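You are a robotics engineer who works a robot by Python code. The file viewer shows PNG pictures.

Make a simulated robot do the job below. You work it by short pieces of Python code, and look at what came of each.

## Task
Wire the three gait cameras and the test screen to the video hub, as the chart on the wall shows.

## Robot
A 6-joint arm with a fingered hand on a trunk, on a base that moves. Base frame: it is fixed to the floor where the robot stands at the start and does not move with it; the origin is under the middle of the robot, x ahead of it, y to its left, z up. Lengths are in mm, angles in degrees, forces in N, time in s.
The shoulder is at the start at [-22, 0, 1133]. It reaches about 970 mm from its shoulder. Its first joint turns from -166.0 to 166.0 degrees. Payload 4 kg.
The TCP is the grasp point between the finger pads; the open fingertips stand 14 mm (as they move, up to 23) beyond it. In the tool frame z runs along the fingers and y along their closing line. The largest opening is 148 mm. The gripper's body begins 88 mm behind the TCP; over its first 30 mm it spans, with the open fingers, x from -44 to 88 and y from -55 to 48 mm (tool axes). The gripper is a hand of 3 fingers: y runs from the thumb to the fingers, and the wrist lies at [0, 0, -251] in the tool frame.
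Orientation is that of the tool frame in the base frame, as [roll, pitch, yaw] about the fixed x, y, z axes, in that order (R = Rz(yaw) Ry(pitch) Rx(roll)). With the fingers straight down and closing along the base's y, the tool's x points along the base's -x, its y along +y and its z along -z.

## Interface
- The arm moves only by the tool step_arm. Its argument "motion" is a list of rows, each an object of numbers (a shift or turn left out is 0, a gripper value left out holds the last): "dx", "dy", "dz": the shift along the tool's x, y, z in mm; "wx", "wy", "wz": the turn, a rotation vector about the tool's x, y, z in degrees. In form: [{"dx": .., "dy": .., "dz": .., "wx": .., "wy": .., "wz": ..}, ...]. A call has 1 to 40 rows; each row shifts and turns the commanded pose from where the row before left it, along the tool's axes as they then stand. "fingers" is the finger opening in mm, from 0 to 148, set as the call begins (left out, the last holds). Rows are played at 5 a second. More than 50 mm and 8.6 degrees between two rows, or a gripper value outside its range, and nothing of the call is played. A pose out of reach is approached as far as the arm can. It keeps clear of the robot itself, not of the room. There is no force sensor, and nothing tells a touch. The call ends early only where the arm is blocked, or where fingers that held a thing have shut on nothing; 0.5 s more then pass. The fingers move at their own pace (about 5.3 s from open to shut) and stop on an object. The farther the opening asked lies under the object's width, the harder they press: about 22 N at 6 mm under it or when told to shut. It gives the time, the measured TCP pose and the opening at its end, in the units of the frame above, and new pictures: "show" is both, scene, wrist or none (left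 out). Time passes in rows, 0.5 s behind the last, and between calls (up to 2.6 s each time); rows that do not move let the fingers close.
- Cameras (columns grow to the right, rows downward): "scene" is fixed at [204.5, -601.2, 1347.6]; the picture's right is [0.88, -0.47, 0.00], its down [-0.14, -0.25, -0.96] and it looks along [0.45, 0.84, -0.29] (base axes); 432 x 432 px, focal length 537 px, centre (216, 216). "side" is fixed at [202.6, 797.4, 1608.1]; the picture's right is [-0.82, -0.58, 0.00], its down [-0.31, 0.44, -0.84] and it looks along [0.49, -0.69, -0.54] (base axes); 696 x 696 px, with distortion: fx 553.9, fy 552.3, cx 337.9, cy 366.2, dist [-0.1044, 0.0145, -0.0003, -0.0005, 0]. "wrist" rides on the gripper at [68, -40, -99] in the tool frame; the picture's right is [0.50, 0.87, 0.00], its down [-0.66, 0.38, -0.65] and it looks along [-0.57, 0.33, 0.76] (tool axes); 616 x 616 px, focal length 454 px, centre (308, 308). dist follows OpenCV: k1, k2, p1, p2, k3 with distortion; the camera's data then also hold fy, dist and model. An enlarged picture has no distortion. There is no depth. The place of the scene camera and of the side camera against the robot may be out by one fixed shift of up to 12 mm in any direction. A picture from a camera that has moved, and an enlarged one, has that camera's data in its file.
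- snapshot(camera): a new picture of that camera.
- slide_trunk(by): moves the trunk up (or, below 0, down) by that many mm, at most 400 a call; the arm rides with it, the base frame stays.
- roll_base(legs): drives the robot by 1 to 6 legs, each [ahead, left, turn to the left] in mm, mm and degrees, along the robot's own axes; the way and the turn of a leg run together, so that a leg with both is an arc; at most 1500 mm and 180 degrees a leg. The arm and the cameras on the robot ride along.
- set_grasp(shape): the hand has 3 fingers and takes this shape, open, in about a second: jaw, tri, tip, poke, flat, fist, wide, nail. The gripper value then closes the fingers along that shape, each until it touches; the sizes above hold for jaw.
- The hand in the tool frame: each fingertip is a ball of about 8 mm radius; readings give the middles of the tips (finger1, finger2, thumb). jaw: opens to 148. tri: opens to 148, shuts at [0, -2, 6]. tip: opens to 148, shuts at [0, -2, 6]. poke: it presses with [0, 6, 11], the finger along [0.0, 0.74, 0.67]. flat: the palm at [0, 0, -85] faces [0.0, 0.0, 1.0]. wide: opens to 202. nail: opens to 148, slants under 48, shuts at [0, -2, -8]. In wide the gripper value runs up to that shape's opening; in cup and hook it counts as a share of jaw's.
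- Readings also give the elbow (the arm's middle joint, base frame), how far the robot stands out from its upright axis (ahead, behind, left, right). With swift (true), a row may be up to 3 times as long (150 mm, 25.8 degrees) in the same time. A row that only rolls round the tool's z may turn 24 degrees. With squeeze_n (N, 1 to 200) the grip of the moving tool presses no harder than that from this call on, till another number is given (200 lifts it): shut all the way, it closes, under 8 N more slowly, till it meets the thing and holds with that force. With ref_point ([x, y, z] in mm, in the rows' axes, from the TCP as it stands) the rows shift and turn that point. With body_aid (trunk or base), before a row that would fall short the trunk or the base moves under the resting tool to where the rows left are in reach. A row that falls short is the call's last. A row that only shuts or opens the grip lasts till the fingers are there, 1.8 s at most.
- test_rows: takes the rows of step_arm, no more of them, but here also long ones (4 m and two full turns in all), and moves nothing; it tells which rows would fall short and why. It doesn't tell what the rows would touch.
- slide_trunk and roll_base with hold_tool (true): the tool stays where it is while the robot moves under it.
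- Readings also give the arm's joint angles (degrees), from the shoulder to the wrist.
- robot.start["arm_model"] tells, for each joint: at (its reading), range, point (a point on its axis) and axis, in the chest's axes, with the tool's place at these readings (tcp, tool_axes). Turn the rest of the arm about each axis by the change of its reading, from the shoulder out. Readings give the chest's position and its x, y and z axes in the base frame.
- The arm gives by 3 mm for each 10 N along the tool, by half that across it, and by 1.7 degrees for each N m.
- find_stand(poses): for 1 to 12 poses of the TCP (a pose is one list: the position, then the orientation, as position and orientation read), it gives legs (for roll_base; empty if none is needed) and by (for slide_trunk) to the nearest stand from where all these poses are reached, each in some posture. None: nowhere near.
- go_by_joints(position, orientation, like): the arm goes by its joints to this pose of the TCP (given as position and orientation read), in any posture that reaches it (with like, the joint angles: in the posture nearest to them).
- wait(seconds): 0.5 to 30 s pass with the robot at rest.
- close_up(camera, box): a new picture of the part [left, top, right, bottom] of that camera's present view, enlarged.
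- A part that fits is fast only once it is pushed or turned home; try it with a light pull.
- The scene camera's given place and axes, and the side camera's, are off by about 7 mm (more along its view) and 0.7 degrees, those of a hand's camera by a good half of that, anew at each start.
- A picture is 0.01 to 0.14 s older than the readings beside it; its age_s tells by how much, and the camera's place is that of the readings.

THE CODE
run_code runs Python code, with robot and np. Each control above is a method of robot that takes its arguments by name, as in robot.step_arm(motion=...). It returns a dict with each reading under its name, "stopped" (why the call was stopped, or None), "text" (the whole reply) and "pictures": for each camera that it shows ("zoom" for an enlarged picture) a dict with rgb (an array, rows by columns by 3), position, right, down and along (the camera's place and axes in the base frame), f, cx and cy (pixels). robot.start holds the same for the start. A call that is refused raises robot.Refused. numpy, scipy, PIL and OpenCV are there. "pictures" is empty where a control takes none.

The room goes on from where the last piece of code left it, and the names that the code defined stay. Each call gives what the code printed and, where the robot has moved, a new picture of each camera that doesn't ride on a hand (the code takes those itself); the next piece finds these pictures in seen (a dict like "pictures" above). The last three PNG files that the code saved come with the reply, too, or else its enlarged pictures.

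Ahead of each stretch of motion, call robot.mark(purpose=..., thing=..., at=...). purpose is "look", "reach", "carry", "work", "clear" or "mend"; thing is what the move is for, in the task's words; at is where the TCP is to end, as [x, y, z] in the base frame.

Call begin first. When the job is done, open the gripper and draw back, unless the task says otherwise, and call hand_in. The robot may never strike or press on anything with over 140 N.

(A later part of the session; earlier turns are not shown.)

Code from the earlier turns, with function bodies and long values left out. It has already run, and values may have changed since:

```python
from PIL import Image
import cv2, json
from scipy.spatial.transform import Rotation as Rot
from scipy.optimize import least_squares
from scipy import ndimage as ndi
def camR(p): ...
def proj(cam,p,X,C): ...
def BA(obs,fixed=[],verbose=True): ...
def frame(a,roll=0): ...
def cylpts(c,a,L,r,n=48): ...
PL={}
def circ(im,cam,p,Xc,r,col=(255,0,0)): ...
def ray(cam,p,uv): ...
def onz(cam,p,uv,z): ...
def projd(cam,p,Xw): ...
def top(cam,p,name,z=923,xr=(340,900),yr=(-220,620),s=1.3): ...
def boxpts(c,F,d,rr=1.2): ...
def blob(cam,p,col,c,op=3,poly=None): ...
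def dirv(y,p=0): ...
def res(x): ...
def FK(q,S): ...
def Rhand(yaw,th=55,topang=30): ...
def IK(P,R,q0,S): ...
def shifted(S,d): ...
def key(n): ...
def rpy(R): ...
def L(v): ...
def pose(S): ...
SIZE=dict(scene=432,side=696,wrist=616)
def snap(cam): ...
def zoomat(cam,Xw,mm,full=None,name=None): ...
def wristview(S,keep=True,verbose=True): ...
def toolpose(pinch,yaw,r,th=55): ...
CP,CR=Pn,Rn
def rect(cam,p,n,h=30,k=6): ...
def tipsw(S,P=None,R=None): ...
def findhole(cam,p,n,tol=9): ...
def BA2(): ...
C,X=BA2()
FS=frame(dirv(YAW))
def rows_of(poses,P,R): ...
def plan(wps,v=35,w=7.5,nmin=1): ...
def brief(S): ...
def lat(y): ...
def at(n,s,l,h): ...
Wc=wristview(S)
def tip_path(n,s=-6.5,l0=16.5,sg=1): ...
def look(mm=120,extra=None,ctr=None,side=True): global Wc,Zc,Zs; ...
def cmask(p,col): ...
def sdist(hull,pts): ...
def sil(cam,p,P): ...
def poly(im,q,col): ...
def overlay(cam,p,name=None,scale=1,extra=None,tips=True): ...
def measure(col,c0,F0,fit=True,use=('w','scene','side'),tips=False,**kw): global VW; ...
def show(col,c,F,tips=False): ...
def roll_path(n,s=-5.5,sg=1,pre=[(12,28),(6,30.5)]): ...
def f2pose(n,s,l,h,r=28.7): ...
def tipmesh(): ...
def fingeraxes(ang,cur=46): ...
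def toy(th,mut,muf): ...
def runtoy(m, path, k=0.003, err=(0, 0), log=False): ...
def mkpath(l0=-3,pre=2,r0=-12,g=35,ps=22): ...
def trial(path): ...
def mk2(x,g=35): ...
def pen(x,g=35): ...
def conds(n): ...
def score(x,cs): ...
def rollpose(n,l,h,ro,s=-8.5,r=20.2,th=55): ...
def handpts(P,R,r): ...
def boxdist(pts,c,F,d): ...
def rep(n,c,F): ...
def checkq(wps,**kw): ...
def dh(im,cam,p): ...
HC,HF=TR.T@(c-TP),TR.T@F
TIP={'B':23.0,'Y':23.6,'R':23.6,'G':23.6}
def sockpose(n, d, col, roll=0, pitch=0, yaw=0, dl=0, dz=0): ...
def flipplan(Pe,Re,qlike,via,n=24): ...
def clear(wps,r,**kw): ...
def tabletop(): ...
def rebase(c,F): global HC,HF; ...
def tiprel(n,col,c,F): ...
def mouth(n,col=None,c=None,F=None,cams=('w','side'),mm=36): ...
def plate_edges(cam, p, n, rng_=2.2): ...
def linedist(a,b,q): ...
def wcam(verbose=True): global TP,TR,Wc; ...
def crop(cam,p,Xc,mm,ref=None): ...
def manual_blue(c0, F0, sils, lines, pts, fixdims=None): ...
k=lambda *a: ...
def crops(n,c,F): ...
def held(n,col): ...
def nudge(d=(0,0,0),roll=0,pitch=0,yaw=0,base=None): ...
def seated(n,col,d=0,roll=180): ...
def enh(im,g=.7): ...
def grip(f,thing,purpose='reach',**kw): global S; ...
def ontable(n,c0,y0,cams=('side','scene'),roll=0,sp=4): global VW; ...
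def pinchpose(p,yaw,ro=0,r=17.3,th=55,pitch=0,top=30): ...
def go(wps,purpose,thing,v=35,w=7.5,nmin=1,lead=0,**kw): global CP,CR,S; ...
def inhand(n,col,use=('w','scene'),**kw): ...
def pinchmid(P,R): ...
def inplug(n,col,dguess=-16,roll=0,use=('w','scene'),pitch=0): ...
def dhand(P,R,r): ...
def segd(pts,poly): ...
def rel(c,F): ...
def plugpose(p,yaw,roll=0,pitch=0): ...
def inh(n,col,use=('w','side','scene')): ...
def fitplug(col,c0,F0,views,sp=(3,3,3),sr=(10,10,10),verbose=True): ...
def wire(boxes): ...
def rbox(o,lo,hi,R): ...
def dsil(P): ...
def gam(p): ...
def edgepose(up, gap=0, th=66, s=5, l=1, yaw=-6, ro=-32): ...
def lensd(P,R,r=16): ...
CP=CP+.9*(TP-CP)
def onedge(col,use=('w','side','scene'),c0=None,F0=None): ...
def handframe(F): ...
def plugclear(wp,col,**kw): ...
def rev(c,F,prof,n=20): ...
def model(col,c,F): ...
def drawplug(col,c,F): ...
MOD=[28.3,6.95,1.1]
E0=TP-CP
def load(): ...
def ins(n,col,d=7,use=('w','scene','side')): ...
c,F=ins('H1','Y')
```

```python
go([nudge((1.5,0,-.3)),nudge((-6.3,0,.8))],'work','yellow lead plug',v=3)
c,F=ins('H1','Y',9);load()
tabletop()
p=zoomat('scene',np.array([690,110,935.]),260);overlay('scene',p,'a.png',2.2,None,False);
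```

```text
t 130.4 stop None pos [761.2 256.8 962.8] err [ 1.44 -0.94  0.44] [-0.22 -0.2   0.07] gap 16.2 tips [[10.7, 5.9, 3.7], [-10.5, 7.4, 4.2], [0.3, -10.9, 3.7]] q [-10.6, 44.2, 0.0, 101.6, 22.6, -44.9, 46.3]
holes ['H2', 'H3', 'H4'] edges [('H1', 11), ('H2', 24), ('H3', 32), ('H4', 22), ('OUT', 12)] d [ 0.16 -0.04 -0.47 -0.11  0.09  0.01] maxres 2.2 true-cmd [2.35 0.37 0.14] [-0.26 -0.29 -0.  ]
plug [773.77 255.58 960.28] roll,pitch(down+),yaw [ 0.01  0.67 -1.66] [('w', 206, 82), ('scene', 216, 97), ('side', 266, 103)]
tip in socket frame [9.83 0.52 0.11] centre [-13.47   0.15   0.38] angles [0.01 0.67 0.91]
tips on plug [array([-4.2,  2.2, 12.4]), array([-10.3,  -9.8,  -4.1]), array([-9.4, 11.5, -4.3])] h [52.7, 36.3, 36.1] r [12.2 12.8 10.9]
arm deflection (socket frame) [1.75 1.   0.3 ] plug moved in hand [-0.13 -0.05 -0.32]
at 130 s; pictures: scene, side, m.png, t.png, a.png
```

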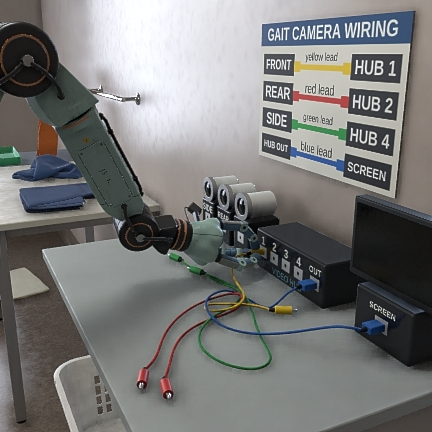

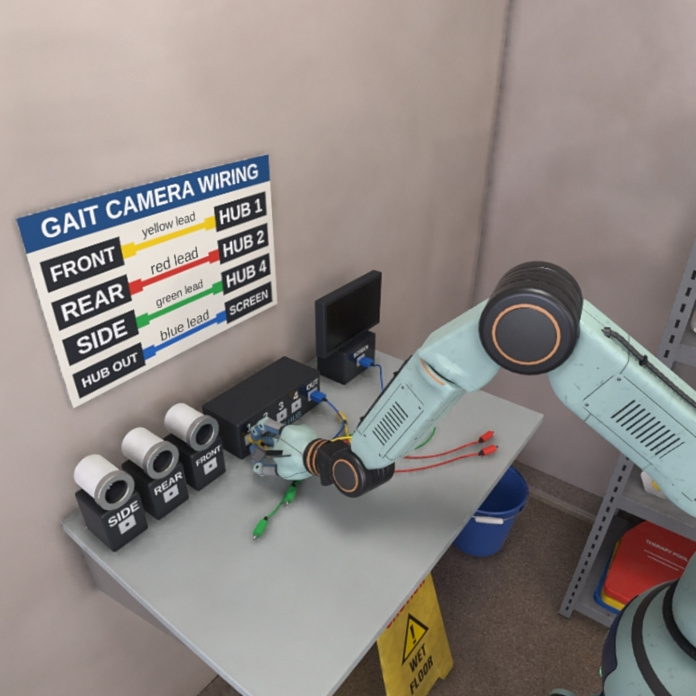

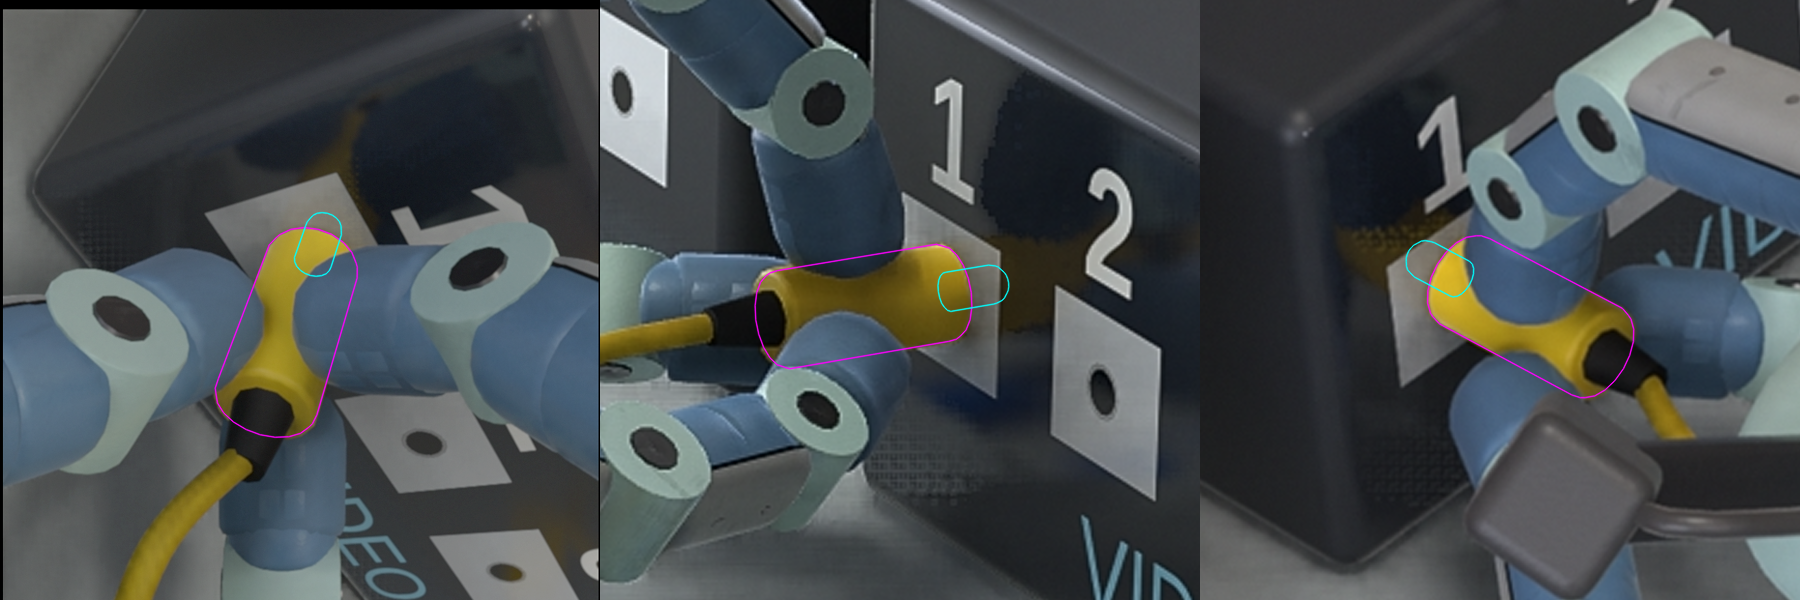

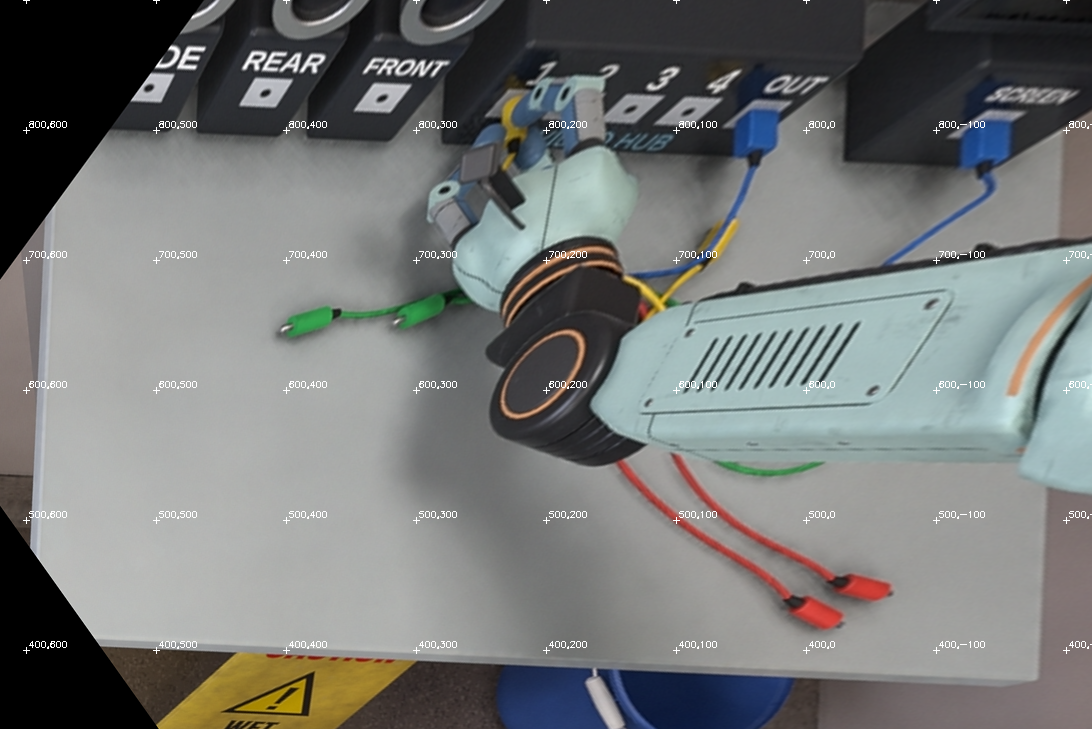

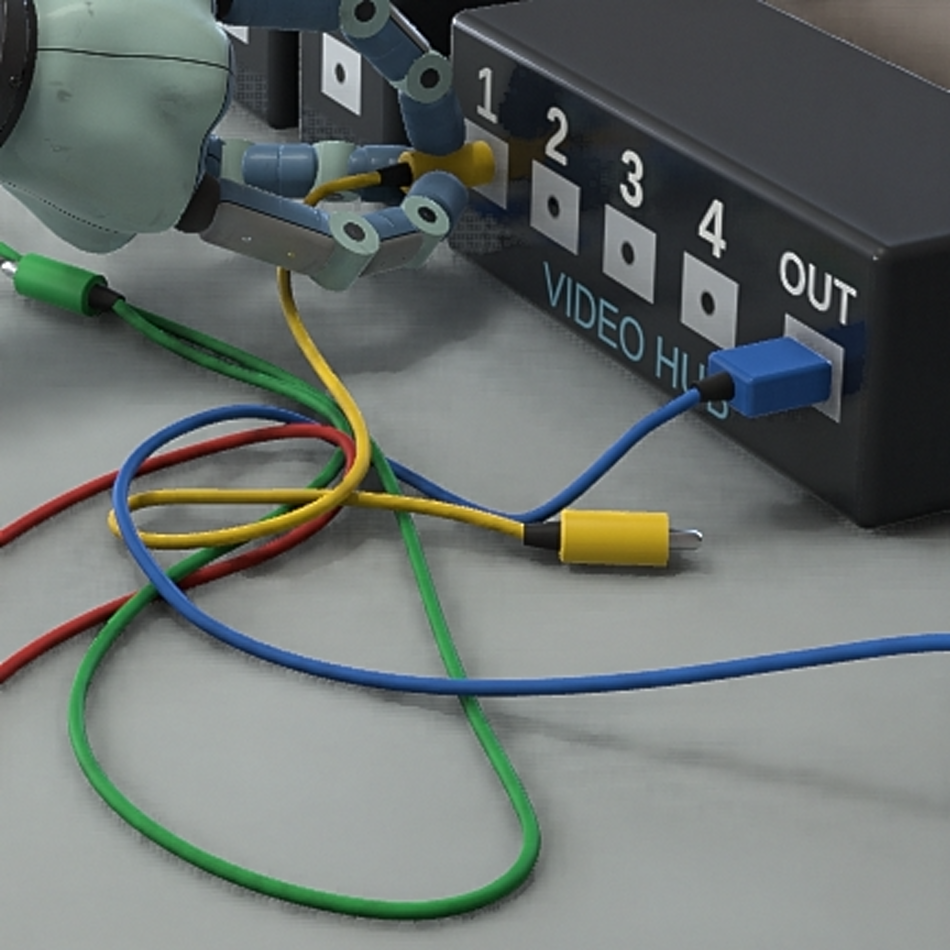

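```python
c,F=ontable('Y1',(712,68),-25,cams=('scene','side','w'))
c,F=ontable('Y1',c,PL['Y1'][1],cams=('scene','side','w'))
from scipy.interpolate import CubicSpline
def fitcord(col,pts,mm=200,name='a.png',extra=None):
    pts=np.array(pts,float);vs=[(cam,zoomat(cam,pts.mean(0),mm)) for cam in('scene','side')];D=[]
    for cam,p in vs:
        m=cmask(p,col);sc=p['f']/((pts.mean(0)-p['position'])@camR(p)[:,2])
        D.append((ndi.distance_transform_edt(~m)-np.minimum(ndi.distance_transform_edt(m),2*sc))/sc+2)
    t=np.linspace(0,len(pts)-1,8*len(pts))
    def cur(x): return CubicSpline(np.arange(len(pts)),pts+x.reshape(-1,3))(t)
    def res(x):
        q=cur(x);r=[x/15,np.diff(q,2,axis=0).ravel()*2,np.minimum(q[:,2]-922.2,0)]
        for (cam,p),d in zip(vs,D): r.append(ndi.map_coordinates(d,(proj(cam,p,q,C)-.5)[:,::-1].T,order=1,mode='nearest'))
        return np.concatenate(r)
    q=cur(least_squares(res,np.zeros(pts.size),diff_step=None,loss='soft_l1').x)
    def f(im,cam,p):
        for u in proj(cam,p,q,C): cv2.circle(im,tuple(np.round(u).astype(int).tolist()),1,(255,0,255),-1)
        if extra: extra(im,cam,p)
    Image.fromarray(np.hstack([cv2.resize(overlay(cam,p,None,900/SIZE[cam],f,False),(900,900)) for cam,p in vs])).save(name);return q
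P,R=pinchpose(at('Y1',-8,0,9),PL['Y1'][1],r=16.5,th=52)
qb=fitcord('B',[(741,81,960),(724,82,946),(708,85,928),(694,100,923),(688,130,923)],extra=dhand(P,R,18.5))
print(np.c_[qb,(qb-c)@F+[0,0,7]][::3].round(0))
```

```text
plug [711.45  73.37 926.78] roll,pitch(down+),yaw [  0.    -0.44 -32.82] [('scene', 290, 272), ('side', 286, 143), ('w', 181, 138)]
plug [711.44  73.37 926.78] roll,pitch(down+),yaw [  0.    -0.42 -32.82] [('scene', 289, 272), ('side', 286, 143), ('w', 182, 139)]
[[741.  80. 958.  22.  22.  38.]
 [736.  81. 957.  16.  20.  37.]
 [729.  82. 954.  11.  17.  34.]
 [723.  82. 950.   5.  14.  30.]
 [716.  83. 945.  -1.  10.  26.]
 [710.  83. 940.  -7.   7.  21.]
 [704.  84. 936. -12.   5.  16.]
 [699.  87. 932. -18.   4.  13.]
 [695.  90. 930. -23.   5.  10.]
 [692.  95. 928. -28.   8.   9.]
 [690. 102. 927. -33.  12.   8.]
 [689. 110. 926. -39.  18.   7.]
 [688. 119. 925. -45.  26.   6.]
 [687. 131. 923. -51.  35.   4.]]
at 130 s; pictures: m.png, a.png
```

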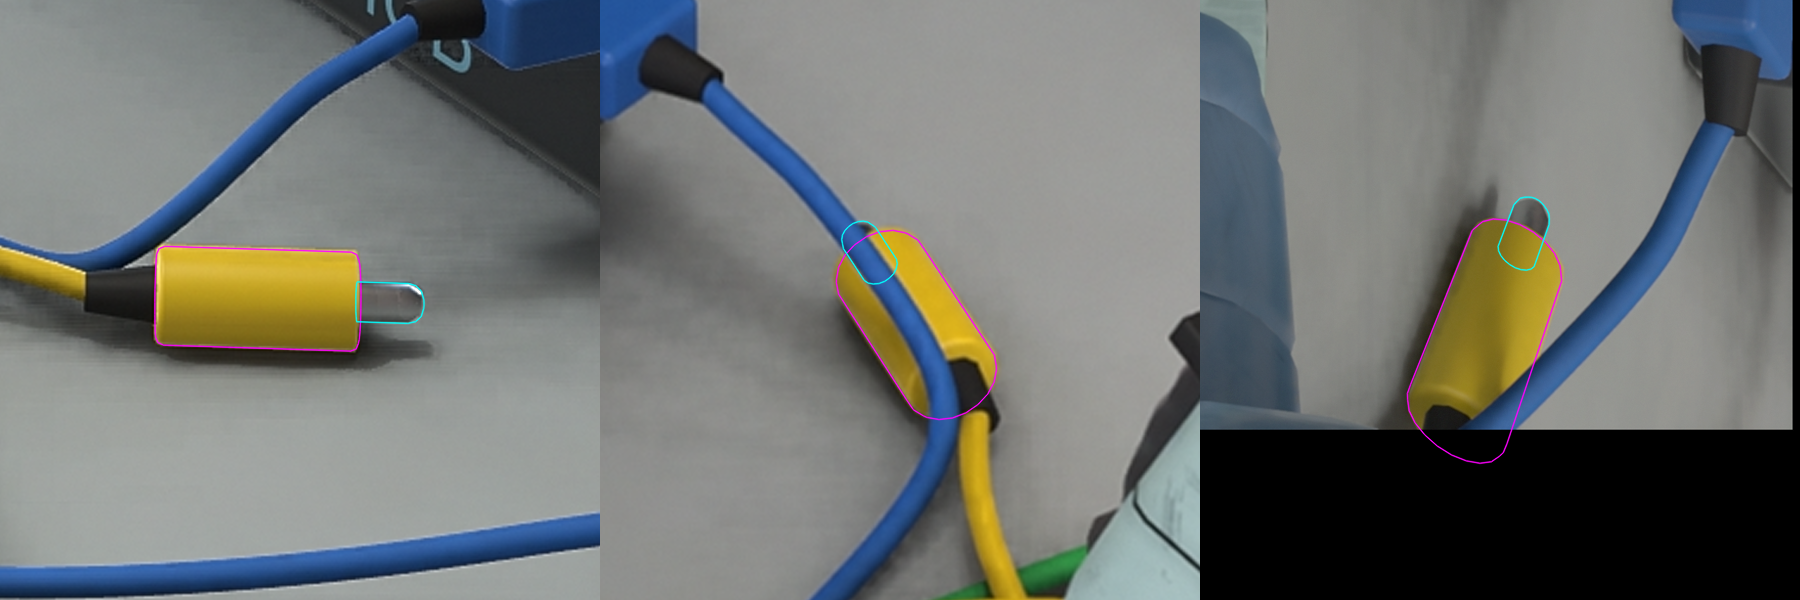

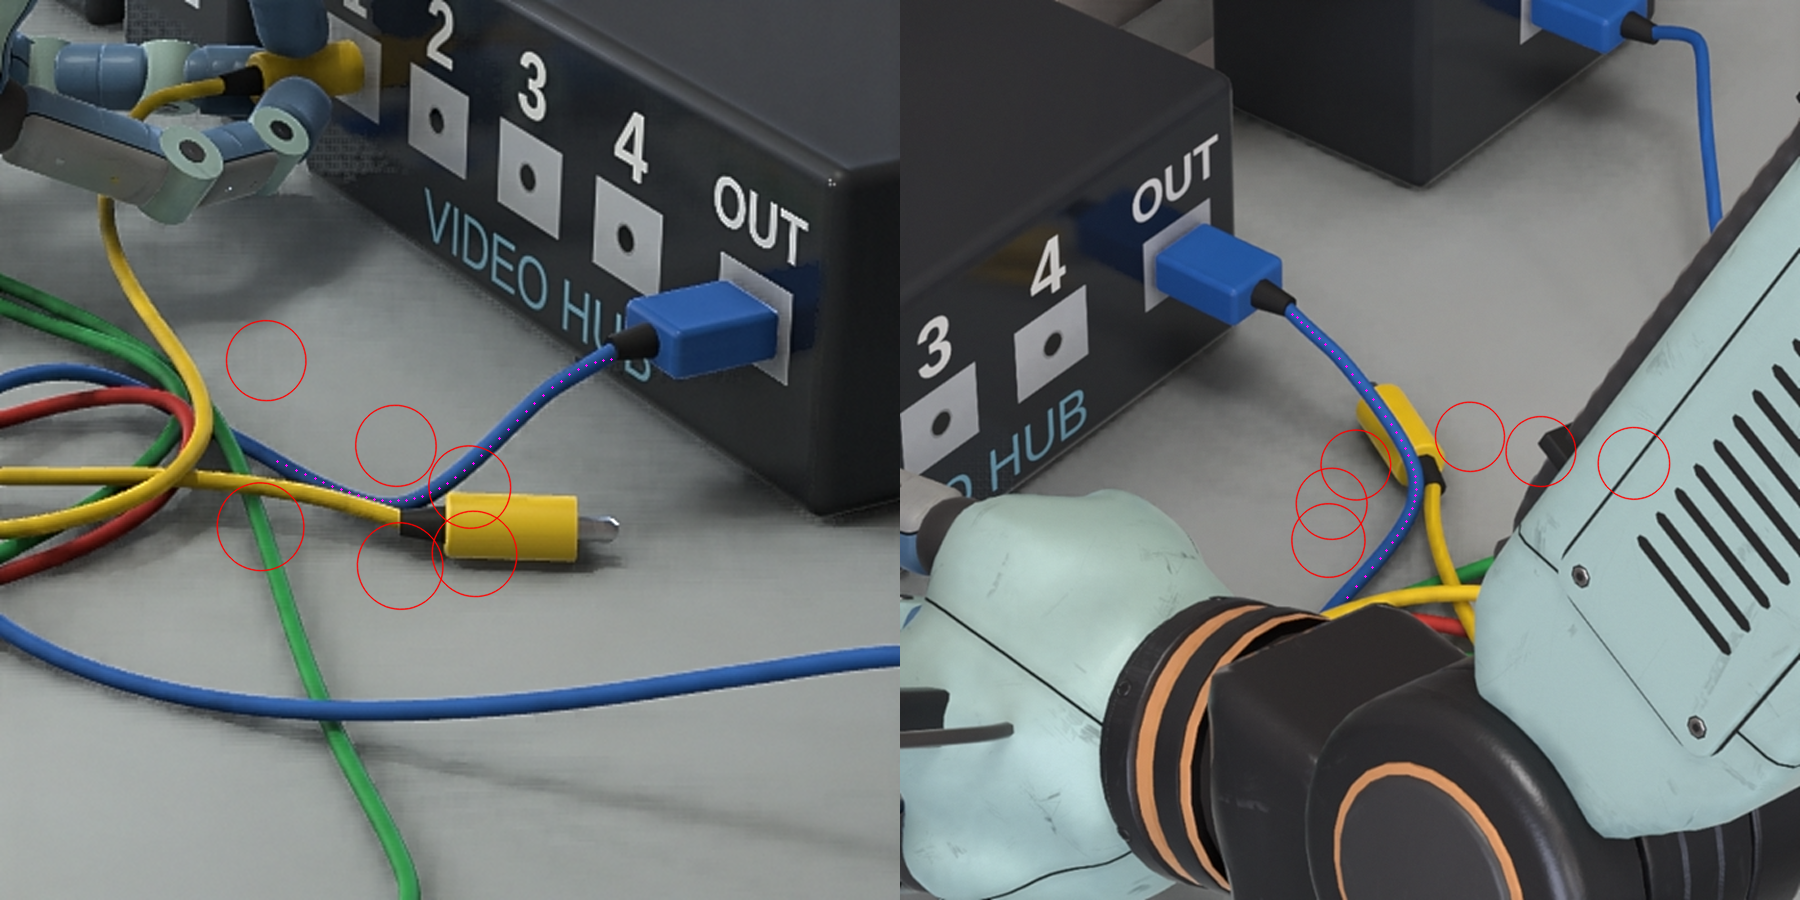

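```python
cY,FY=c,F
qy=fitcord('Y',[(691,86,927),(676,96,932),(660,108,936),(642,120,939)],name='b.png')
qg=fitcord('G',[(630,30,922.5),(645,70,922.5),(660,100,922.5),(678,130,926)],name='c.png')
print(np.c_[qy,(qy-cY)@FY+[0,0,7]][::4].round(0));print(np.c_[qg,(qg-cY)@FY+[0,0,7]][::4].round(0))
```

```text
[[691.  88. 927. -25.   1.   7.]
 [688.  93. 927. -31.   4.   8.]
 [684.  98. 928. -37.   6.   9.]
 [679. 104. 929. -44.   8.   9.]
 [674. 109. 929. -51.  10.  10.]
 [669. 114. 929. -58.  11.  10.]
 [664. 119. 930. -65.  12.  10.]
 [659. 123. 929. -71.  13.  10.]]
[[663.  93. 922. -52. -10.   3.]
 [669. 109. 924. -55.   7.   5.]
 [671. 114. 925. -56.  13.   5.]
 [671. 113. 924. -56.  11.   5.]
 [669. 108. 924. -55.   6.   4.]
 [667. 104. 923. -54.   1.   4.]
 [666. 103. 924. -54.  -0.   4.]
 [668. 109. 925. -56.   6.   6.]]
at 130 s; pictures: b.png, c.png
```

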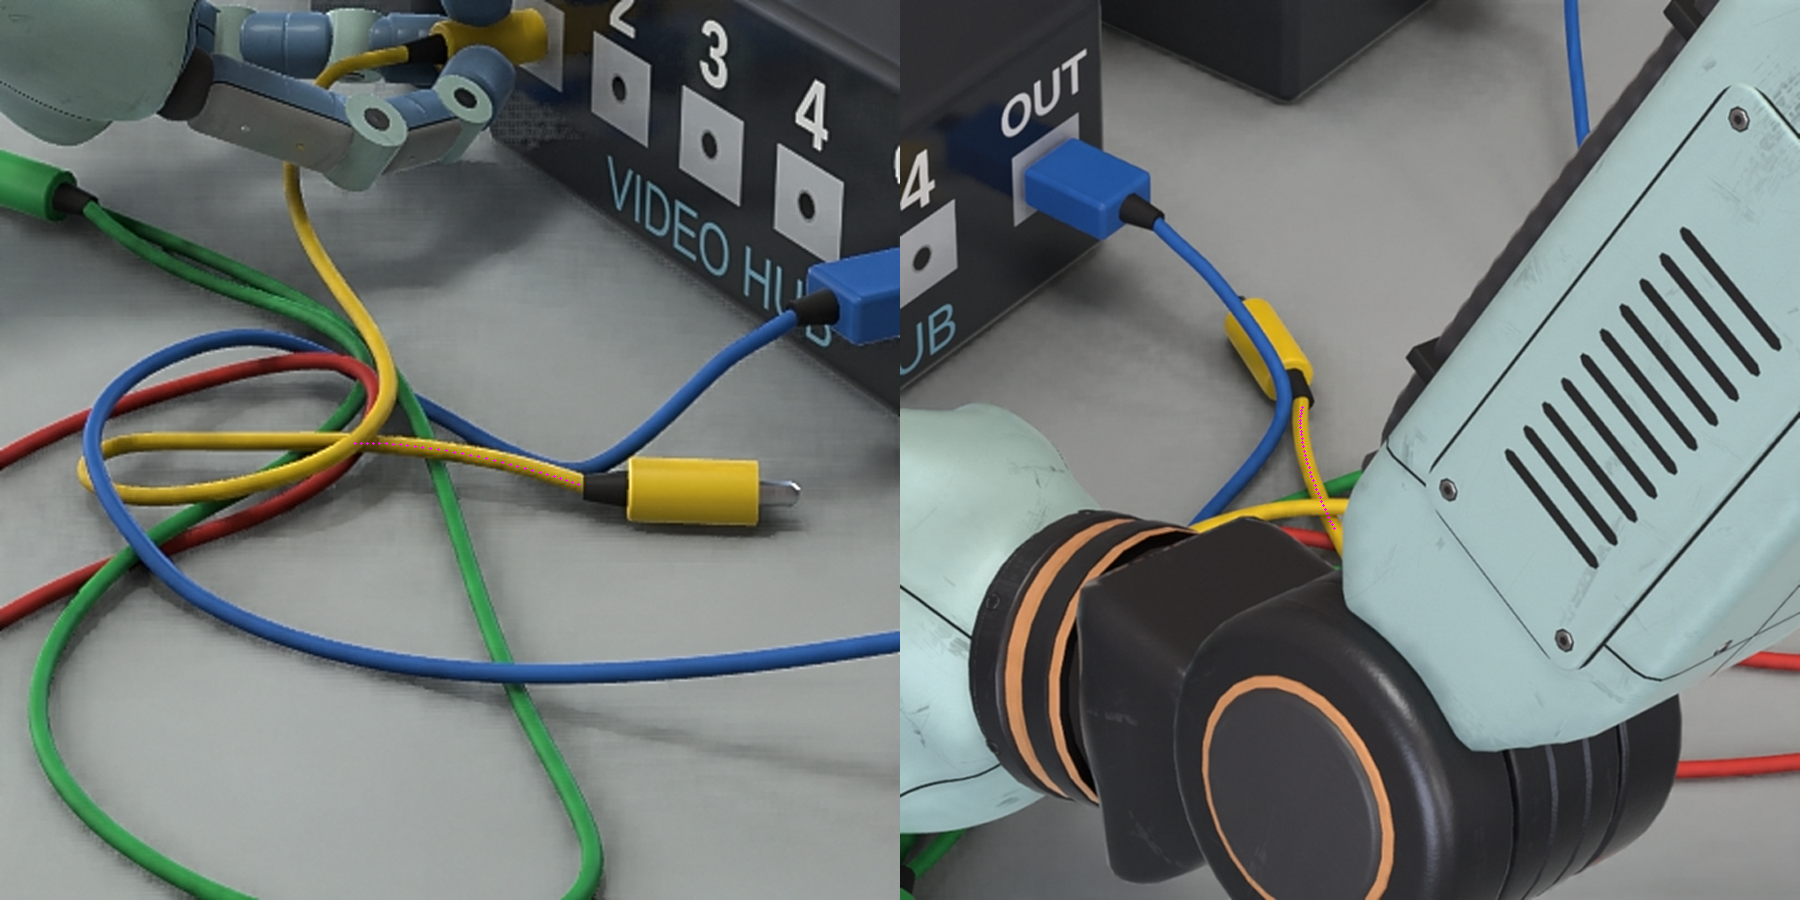

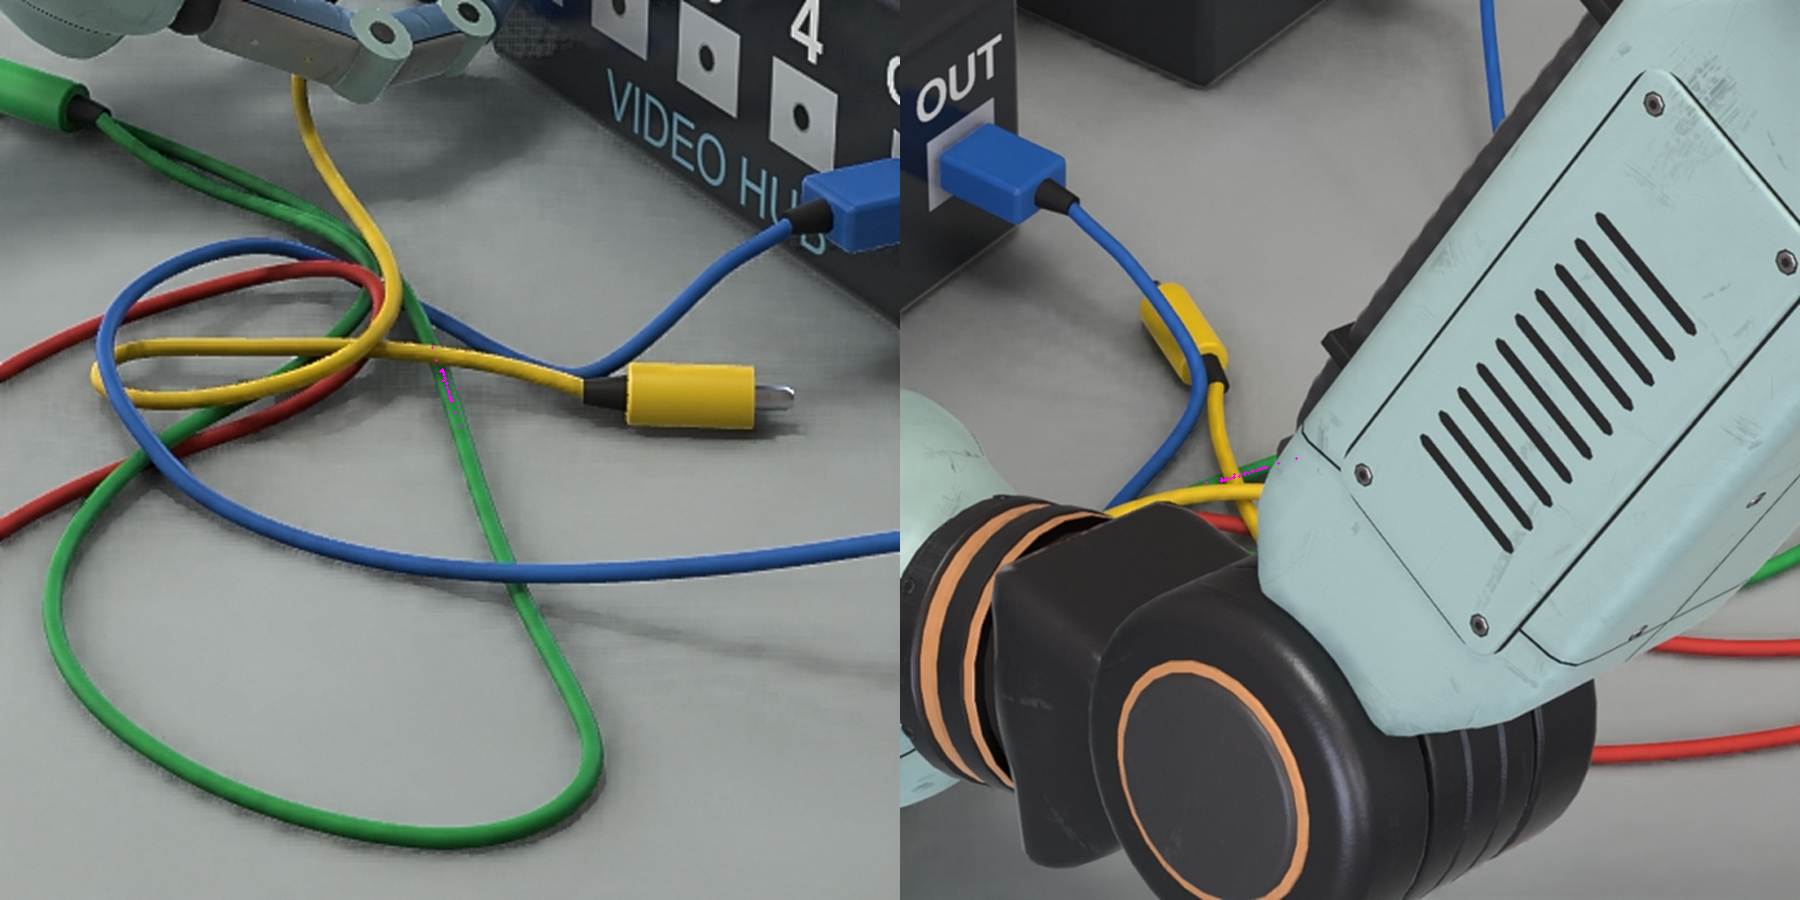

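```python
def thumbpose(p,yaw,th,ro=0,r=25):
    R=Rot.from_rotvec(np.radians(ro)*dirv(yaw)).as_matrix()@Rhand(yaw,th,30);return np.asarray(p,float)-R@[0,-r,6],R
hov=thumbpose(at('Y1',-47,19,32),-33,38,-8)
wp=[nudge((-5,0,7)),nudge((-18,-4,40),0,8),thumbpose(at('Y1',-47,25,68),-30,42,-6),hov]
checkq(wp,v=22)
land=thumbpose(at('Y1',-47,19,12.5),-33,38,-8)
hp=handpts(*land,25);print(((hp[[7,15,23,31,39,47,55,63,71]]-cY)@FY+[0,0,7]).round(0),hp[[31,55]].round(0))
wp2=[land,thumbpose(at('Y1',-42,0,11.5),-30,41,-7),thumbpose(at('Y1',-30,-42,11.5),-12,50,-3)]
checkq(wp+wp2,v=15)
print([float(round(segd(handpts(P,R,25),qb[::3]),1)) for P,R in plan(wp+wp2,v=10)[0]])
print(robot.test_rows(motion=plan(wp,v=22)[1])['text'])
```

```text
n 15 q end [ -2.  34.  97. 114. -29. -32.] min [-11.  29.  97.  23. -45. -32.] max [ -2.  43. 105. 114. -22.  47.] min|J6| 22.0
[[-25.   8.  93.]
 [-15.   4.  59.]
 [-17.   1.  39.]
 [-87. -43.  52.]
 [-62. -35.  28.]
 [-47. -24.  19.]
 [-87.  46.  39.]
 [-62.  33.  19.]
 [-47.  19.  13.]] [[615.  85. 971.]
 [663. 160. 958.]]
n 27 q end [ 13.  33. 113.  -0. -23.  58.] min [-11.  29.  97.  -0. -45. -33.] max [ 13.  44. 113. 114. -19.  58.] min|J6| 19.0
[93.6, 94.7, 98.0, 103.6, 109.7, 113.2, 112.7, 110.4, 106.6, 101.4, 95.3, 89.2, 83.6, 78.9, 74.4, 70.3, 68.0, 66.7, 66.1, 65.6, 65.0, 64.2, 63.3, 62.8, 61.9, 55.2, 44.4, 32.9, 23.1, 12.7, 9.0, 11.1, 15.7, 20.5, 26.7, 33.4, 40.8, 45.6, 47.3]
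every row is in reach
fingertips at the last pose, as now bent (base frame): [[686.0, 89.0, 972.0], [668.0, 85.0, 963.0], [680.0, 103.0, 960.0]]
at 130 s; pictures: scene, side
```

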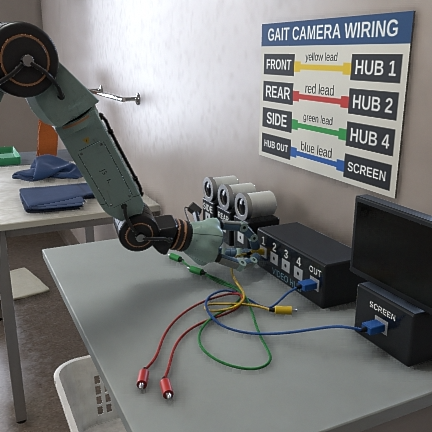

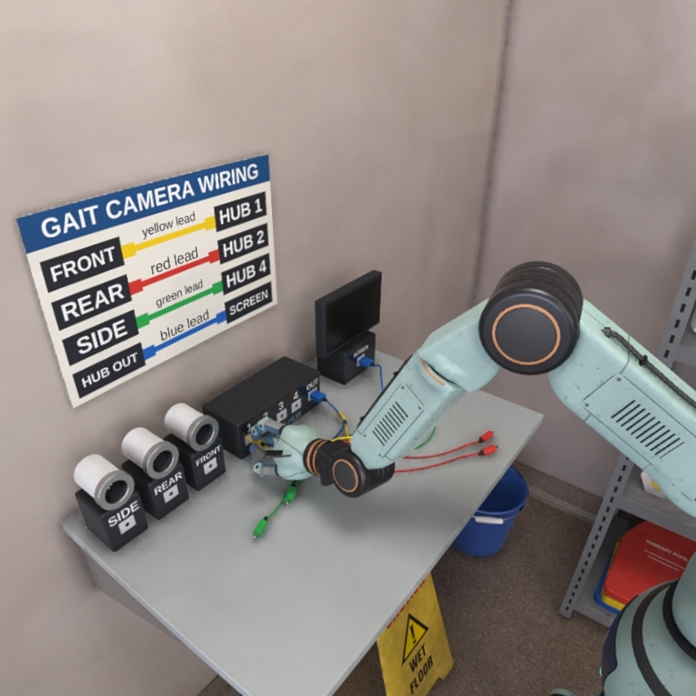

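```python
go(wp,'reach','yellow lead second plug',v=22,lead=2,fingers=35)
wcam()
c,F=measure('Y',X['H1']-13.6*FS[:,0],FS,use=('scene','side'),sp=(4,1.5,1.5),sr=(.3,6,6));tiprel('H1','Y',c,F)
def dl(im,cam,p): circ(im,cam,p,at('Y1',-47,19,12.5),8,(0,255,0))
overlay('w',Wc,'b.png',1.6,dl,False)
p=zoomat('side',np.array([680,110,935.]),200);overlay('side',p,'a.png',1.4,dl,True);
```

```text
t 134.8 stop None pos [676.7  95.5 967.8] err [0.03 0.57 0.48] [ 0.13 -0.4   0.11] gap 34.9 tips [[21.5, 12.8, 5.5], [-21.9, 13.1, 6.1], [0.9, -25.8, 6.6]] q [-1.6, 33.4, 0.0, 97.0, 113.6, -28.6, -31.9]
holes [] edges [('SCR', 3)] d [-0.58  0.61  0.35 -0.06 -0.08  0.04] maxres 1.0 true-cmd [0.59 0.42 0.85] [ 0.13 -0.35  0.08]
holes [] edges [('SCR', 3)] d [-0.58  0.61  0.35 -0.06 -0.08  0.04] maxres 1.0 true-cmd [0.59 0.42 0.85] [ 0.13 -0.35  0.08]
plug [773.33 255.75 959.99] roll,pitch(down+),yaw [ 0.   -0.44 -3.42] [('scene', 230, 149), ('side', 248, 147)]
tip in socket frame [ 9.39 -0.05  0.28] centre [-13.91   0.29   0.1 ] angles [ 0.   -0.44 -0.85]
at 135 s; pictures: scene, side, m.png, b.png, a.png
```

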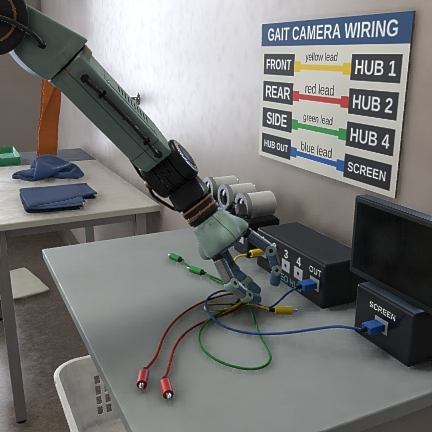

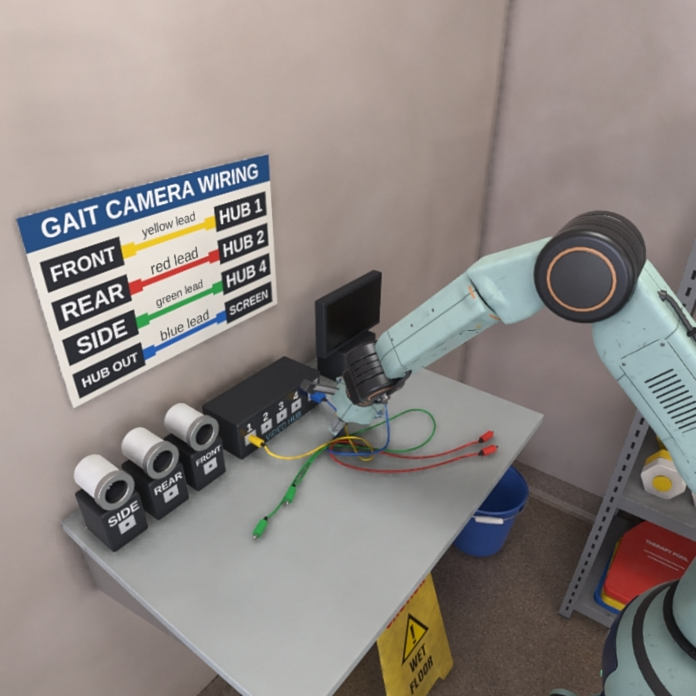

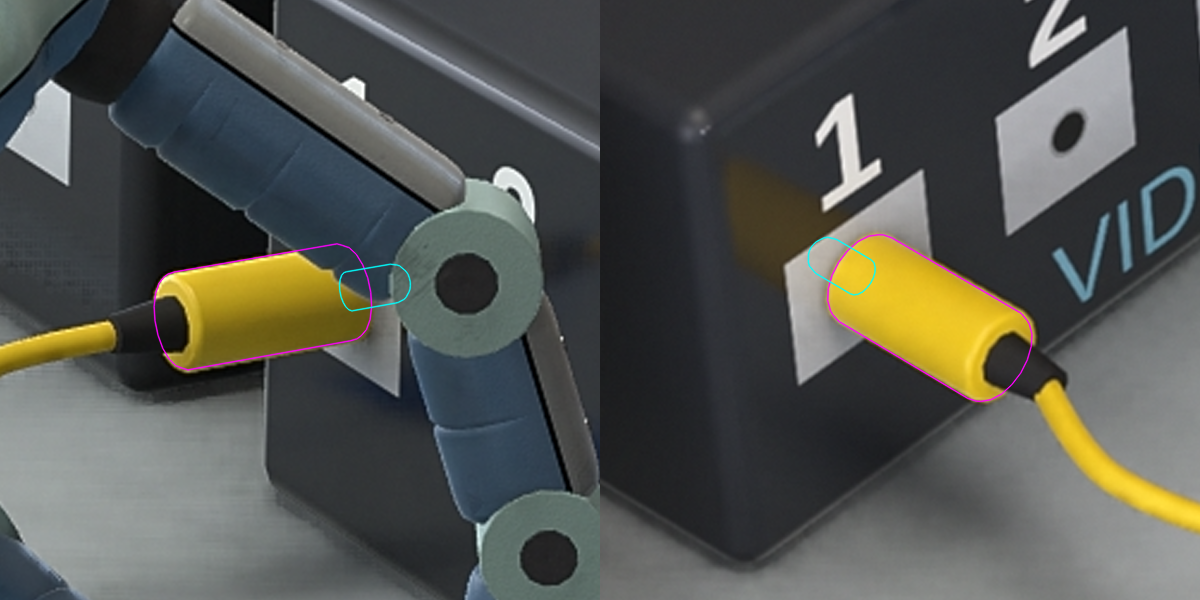

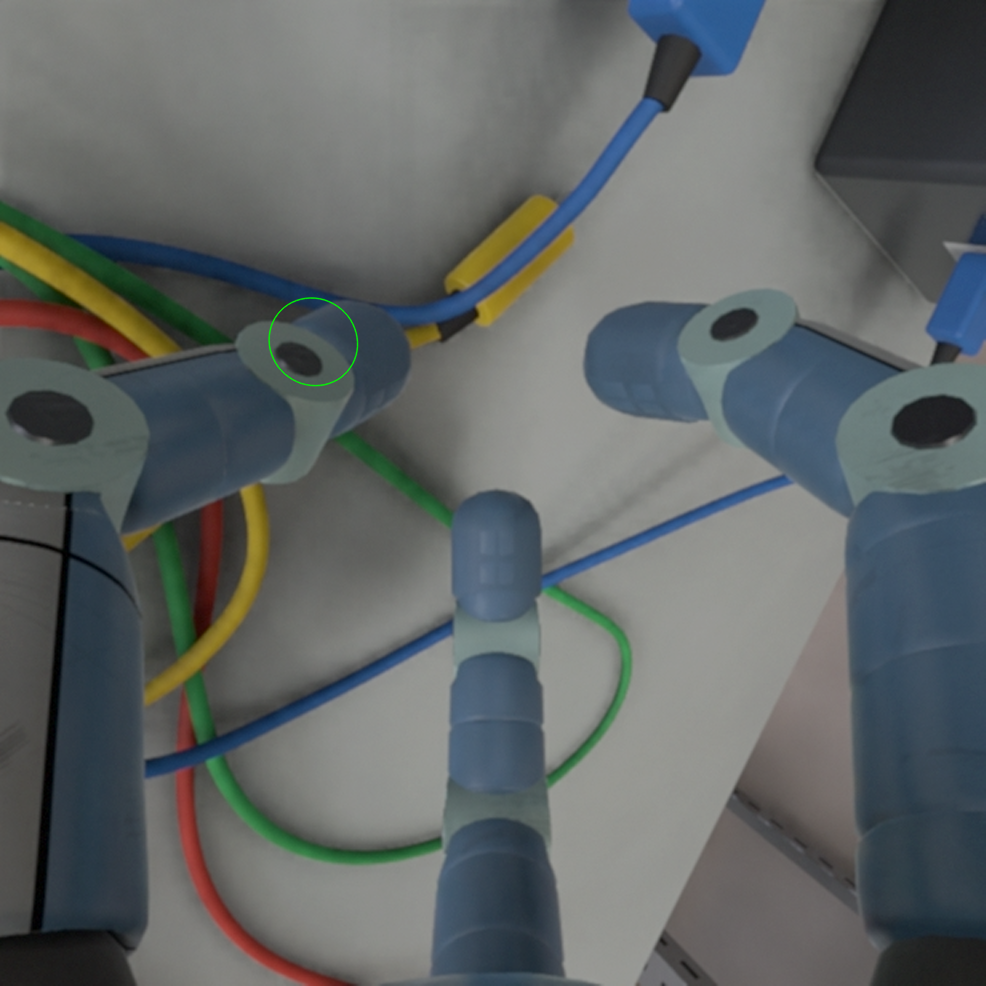

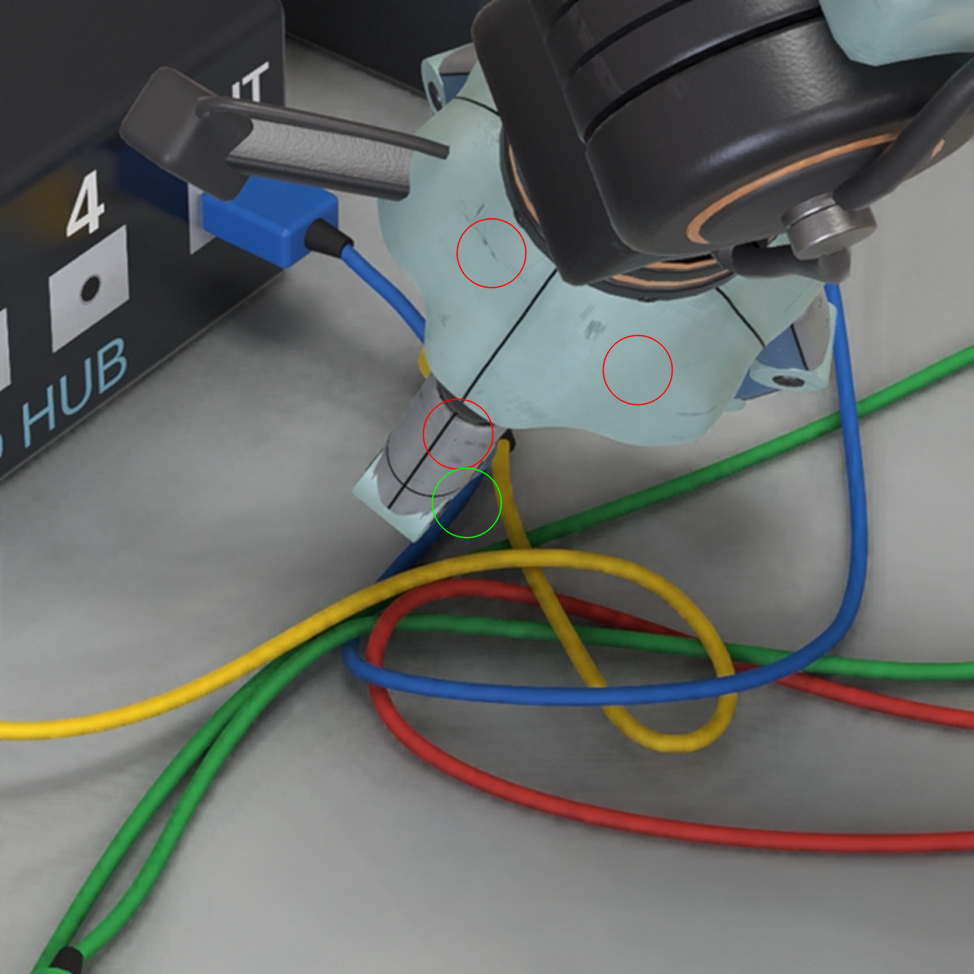

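```python
CP=CP+.8*(TP-CP)
wp2=[thumbpose(at('Y1',-47,19,13),-33,38,-8),thumbpose(at('Y1',-42,0,11.5),-30,41,-7),thumbpose(at('Y1',-29,-42,11.5),-10,50,-3)]
go(wp2,'work','yellow lead second plug',v=9,w=5)
wcam()
overlay('w',Wc,'b.png',1.6,None,False)
p=zoomat('side',np.array([690,70,935.]),200);overlay('side',p,'a.png',1.4,None,False)
p=zoomat('scene',np.array([690,70,935.]),200);overlay('scene',p,'c.png',2,None,False);
```

```text
t 137.7 stop None pos [663.   33.5 946.5] err [-1.06  0.9   0.45] [-0.07  0.22 -0.16] gap 34.9 tips [[21.5, 12.8, 5.5], [-21.9, 13.1, 6.1], [0.9, -25.8, 6.6]] q [14.0, 32.9, 0.0, 112.8, -5.3, -22.7, 61.5]
holes [] edges [('SCR', 3)] d [ 0.51  0.12 -0.6  -0.04  0.06 -0.08] maxres 1.5 true-cmd [-1.25  0.71 -0.46] [-0.04  0.14 -0.24]
at 138 s; pictures: scene, side, b.png, a.png, c.png
```

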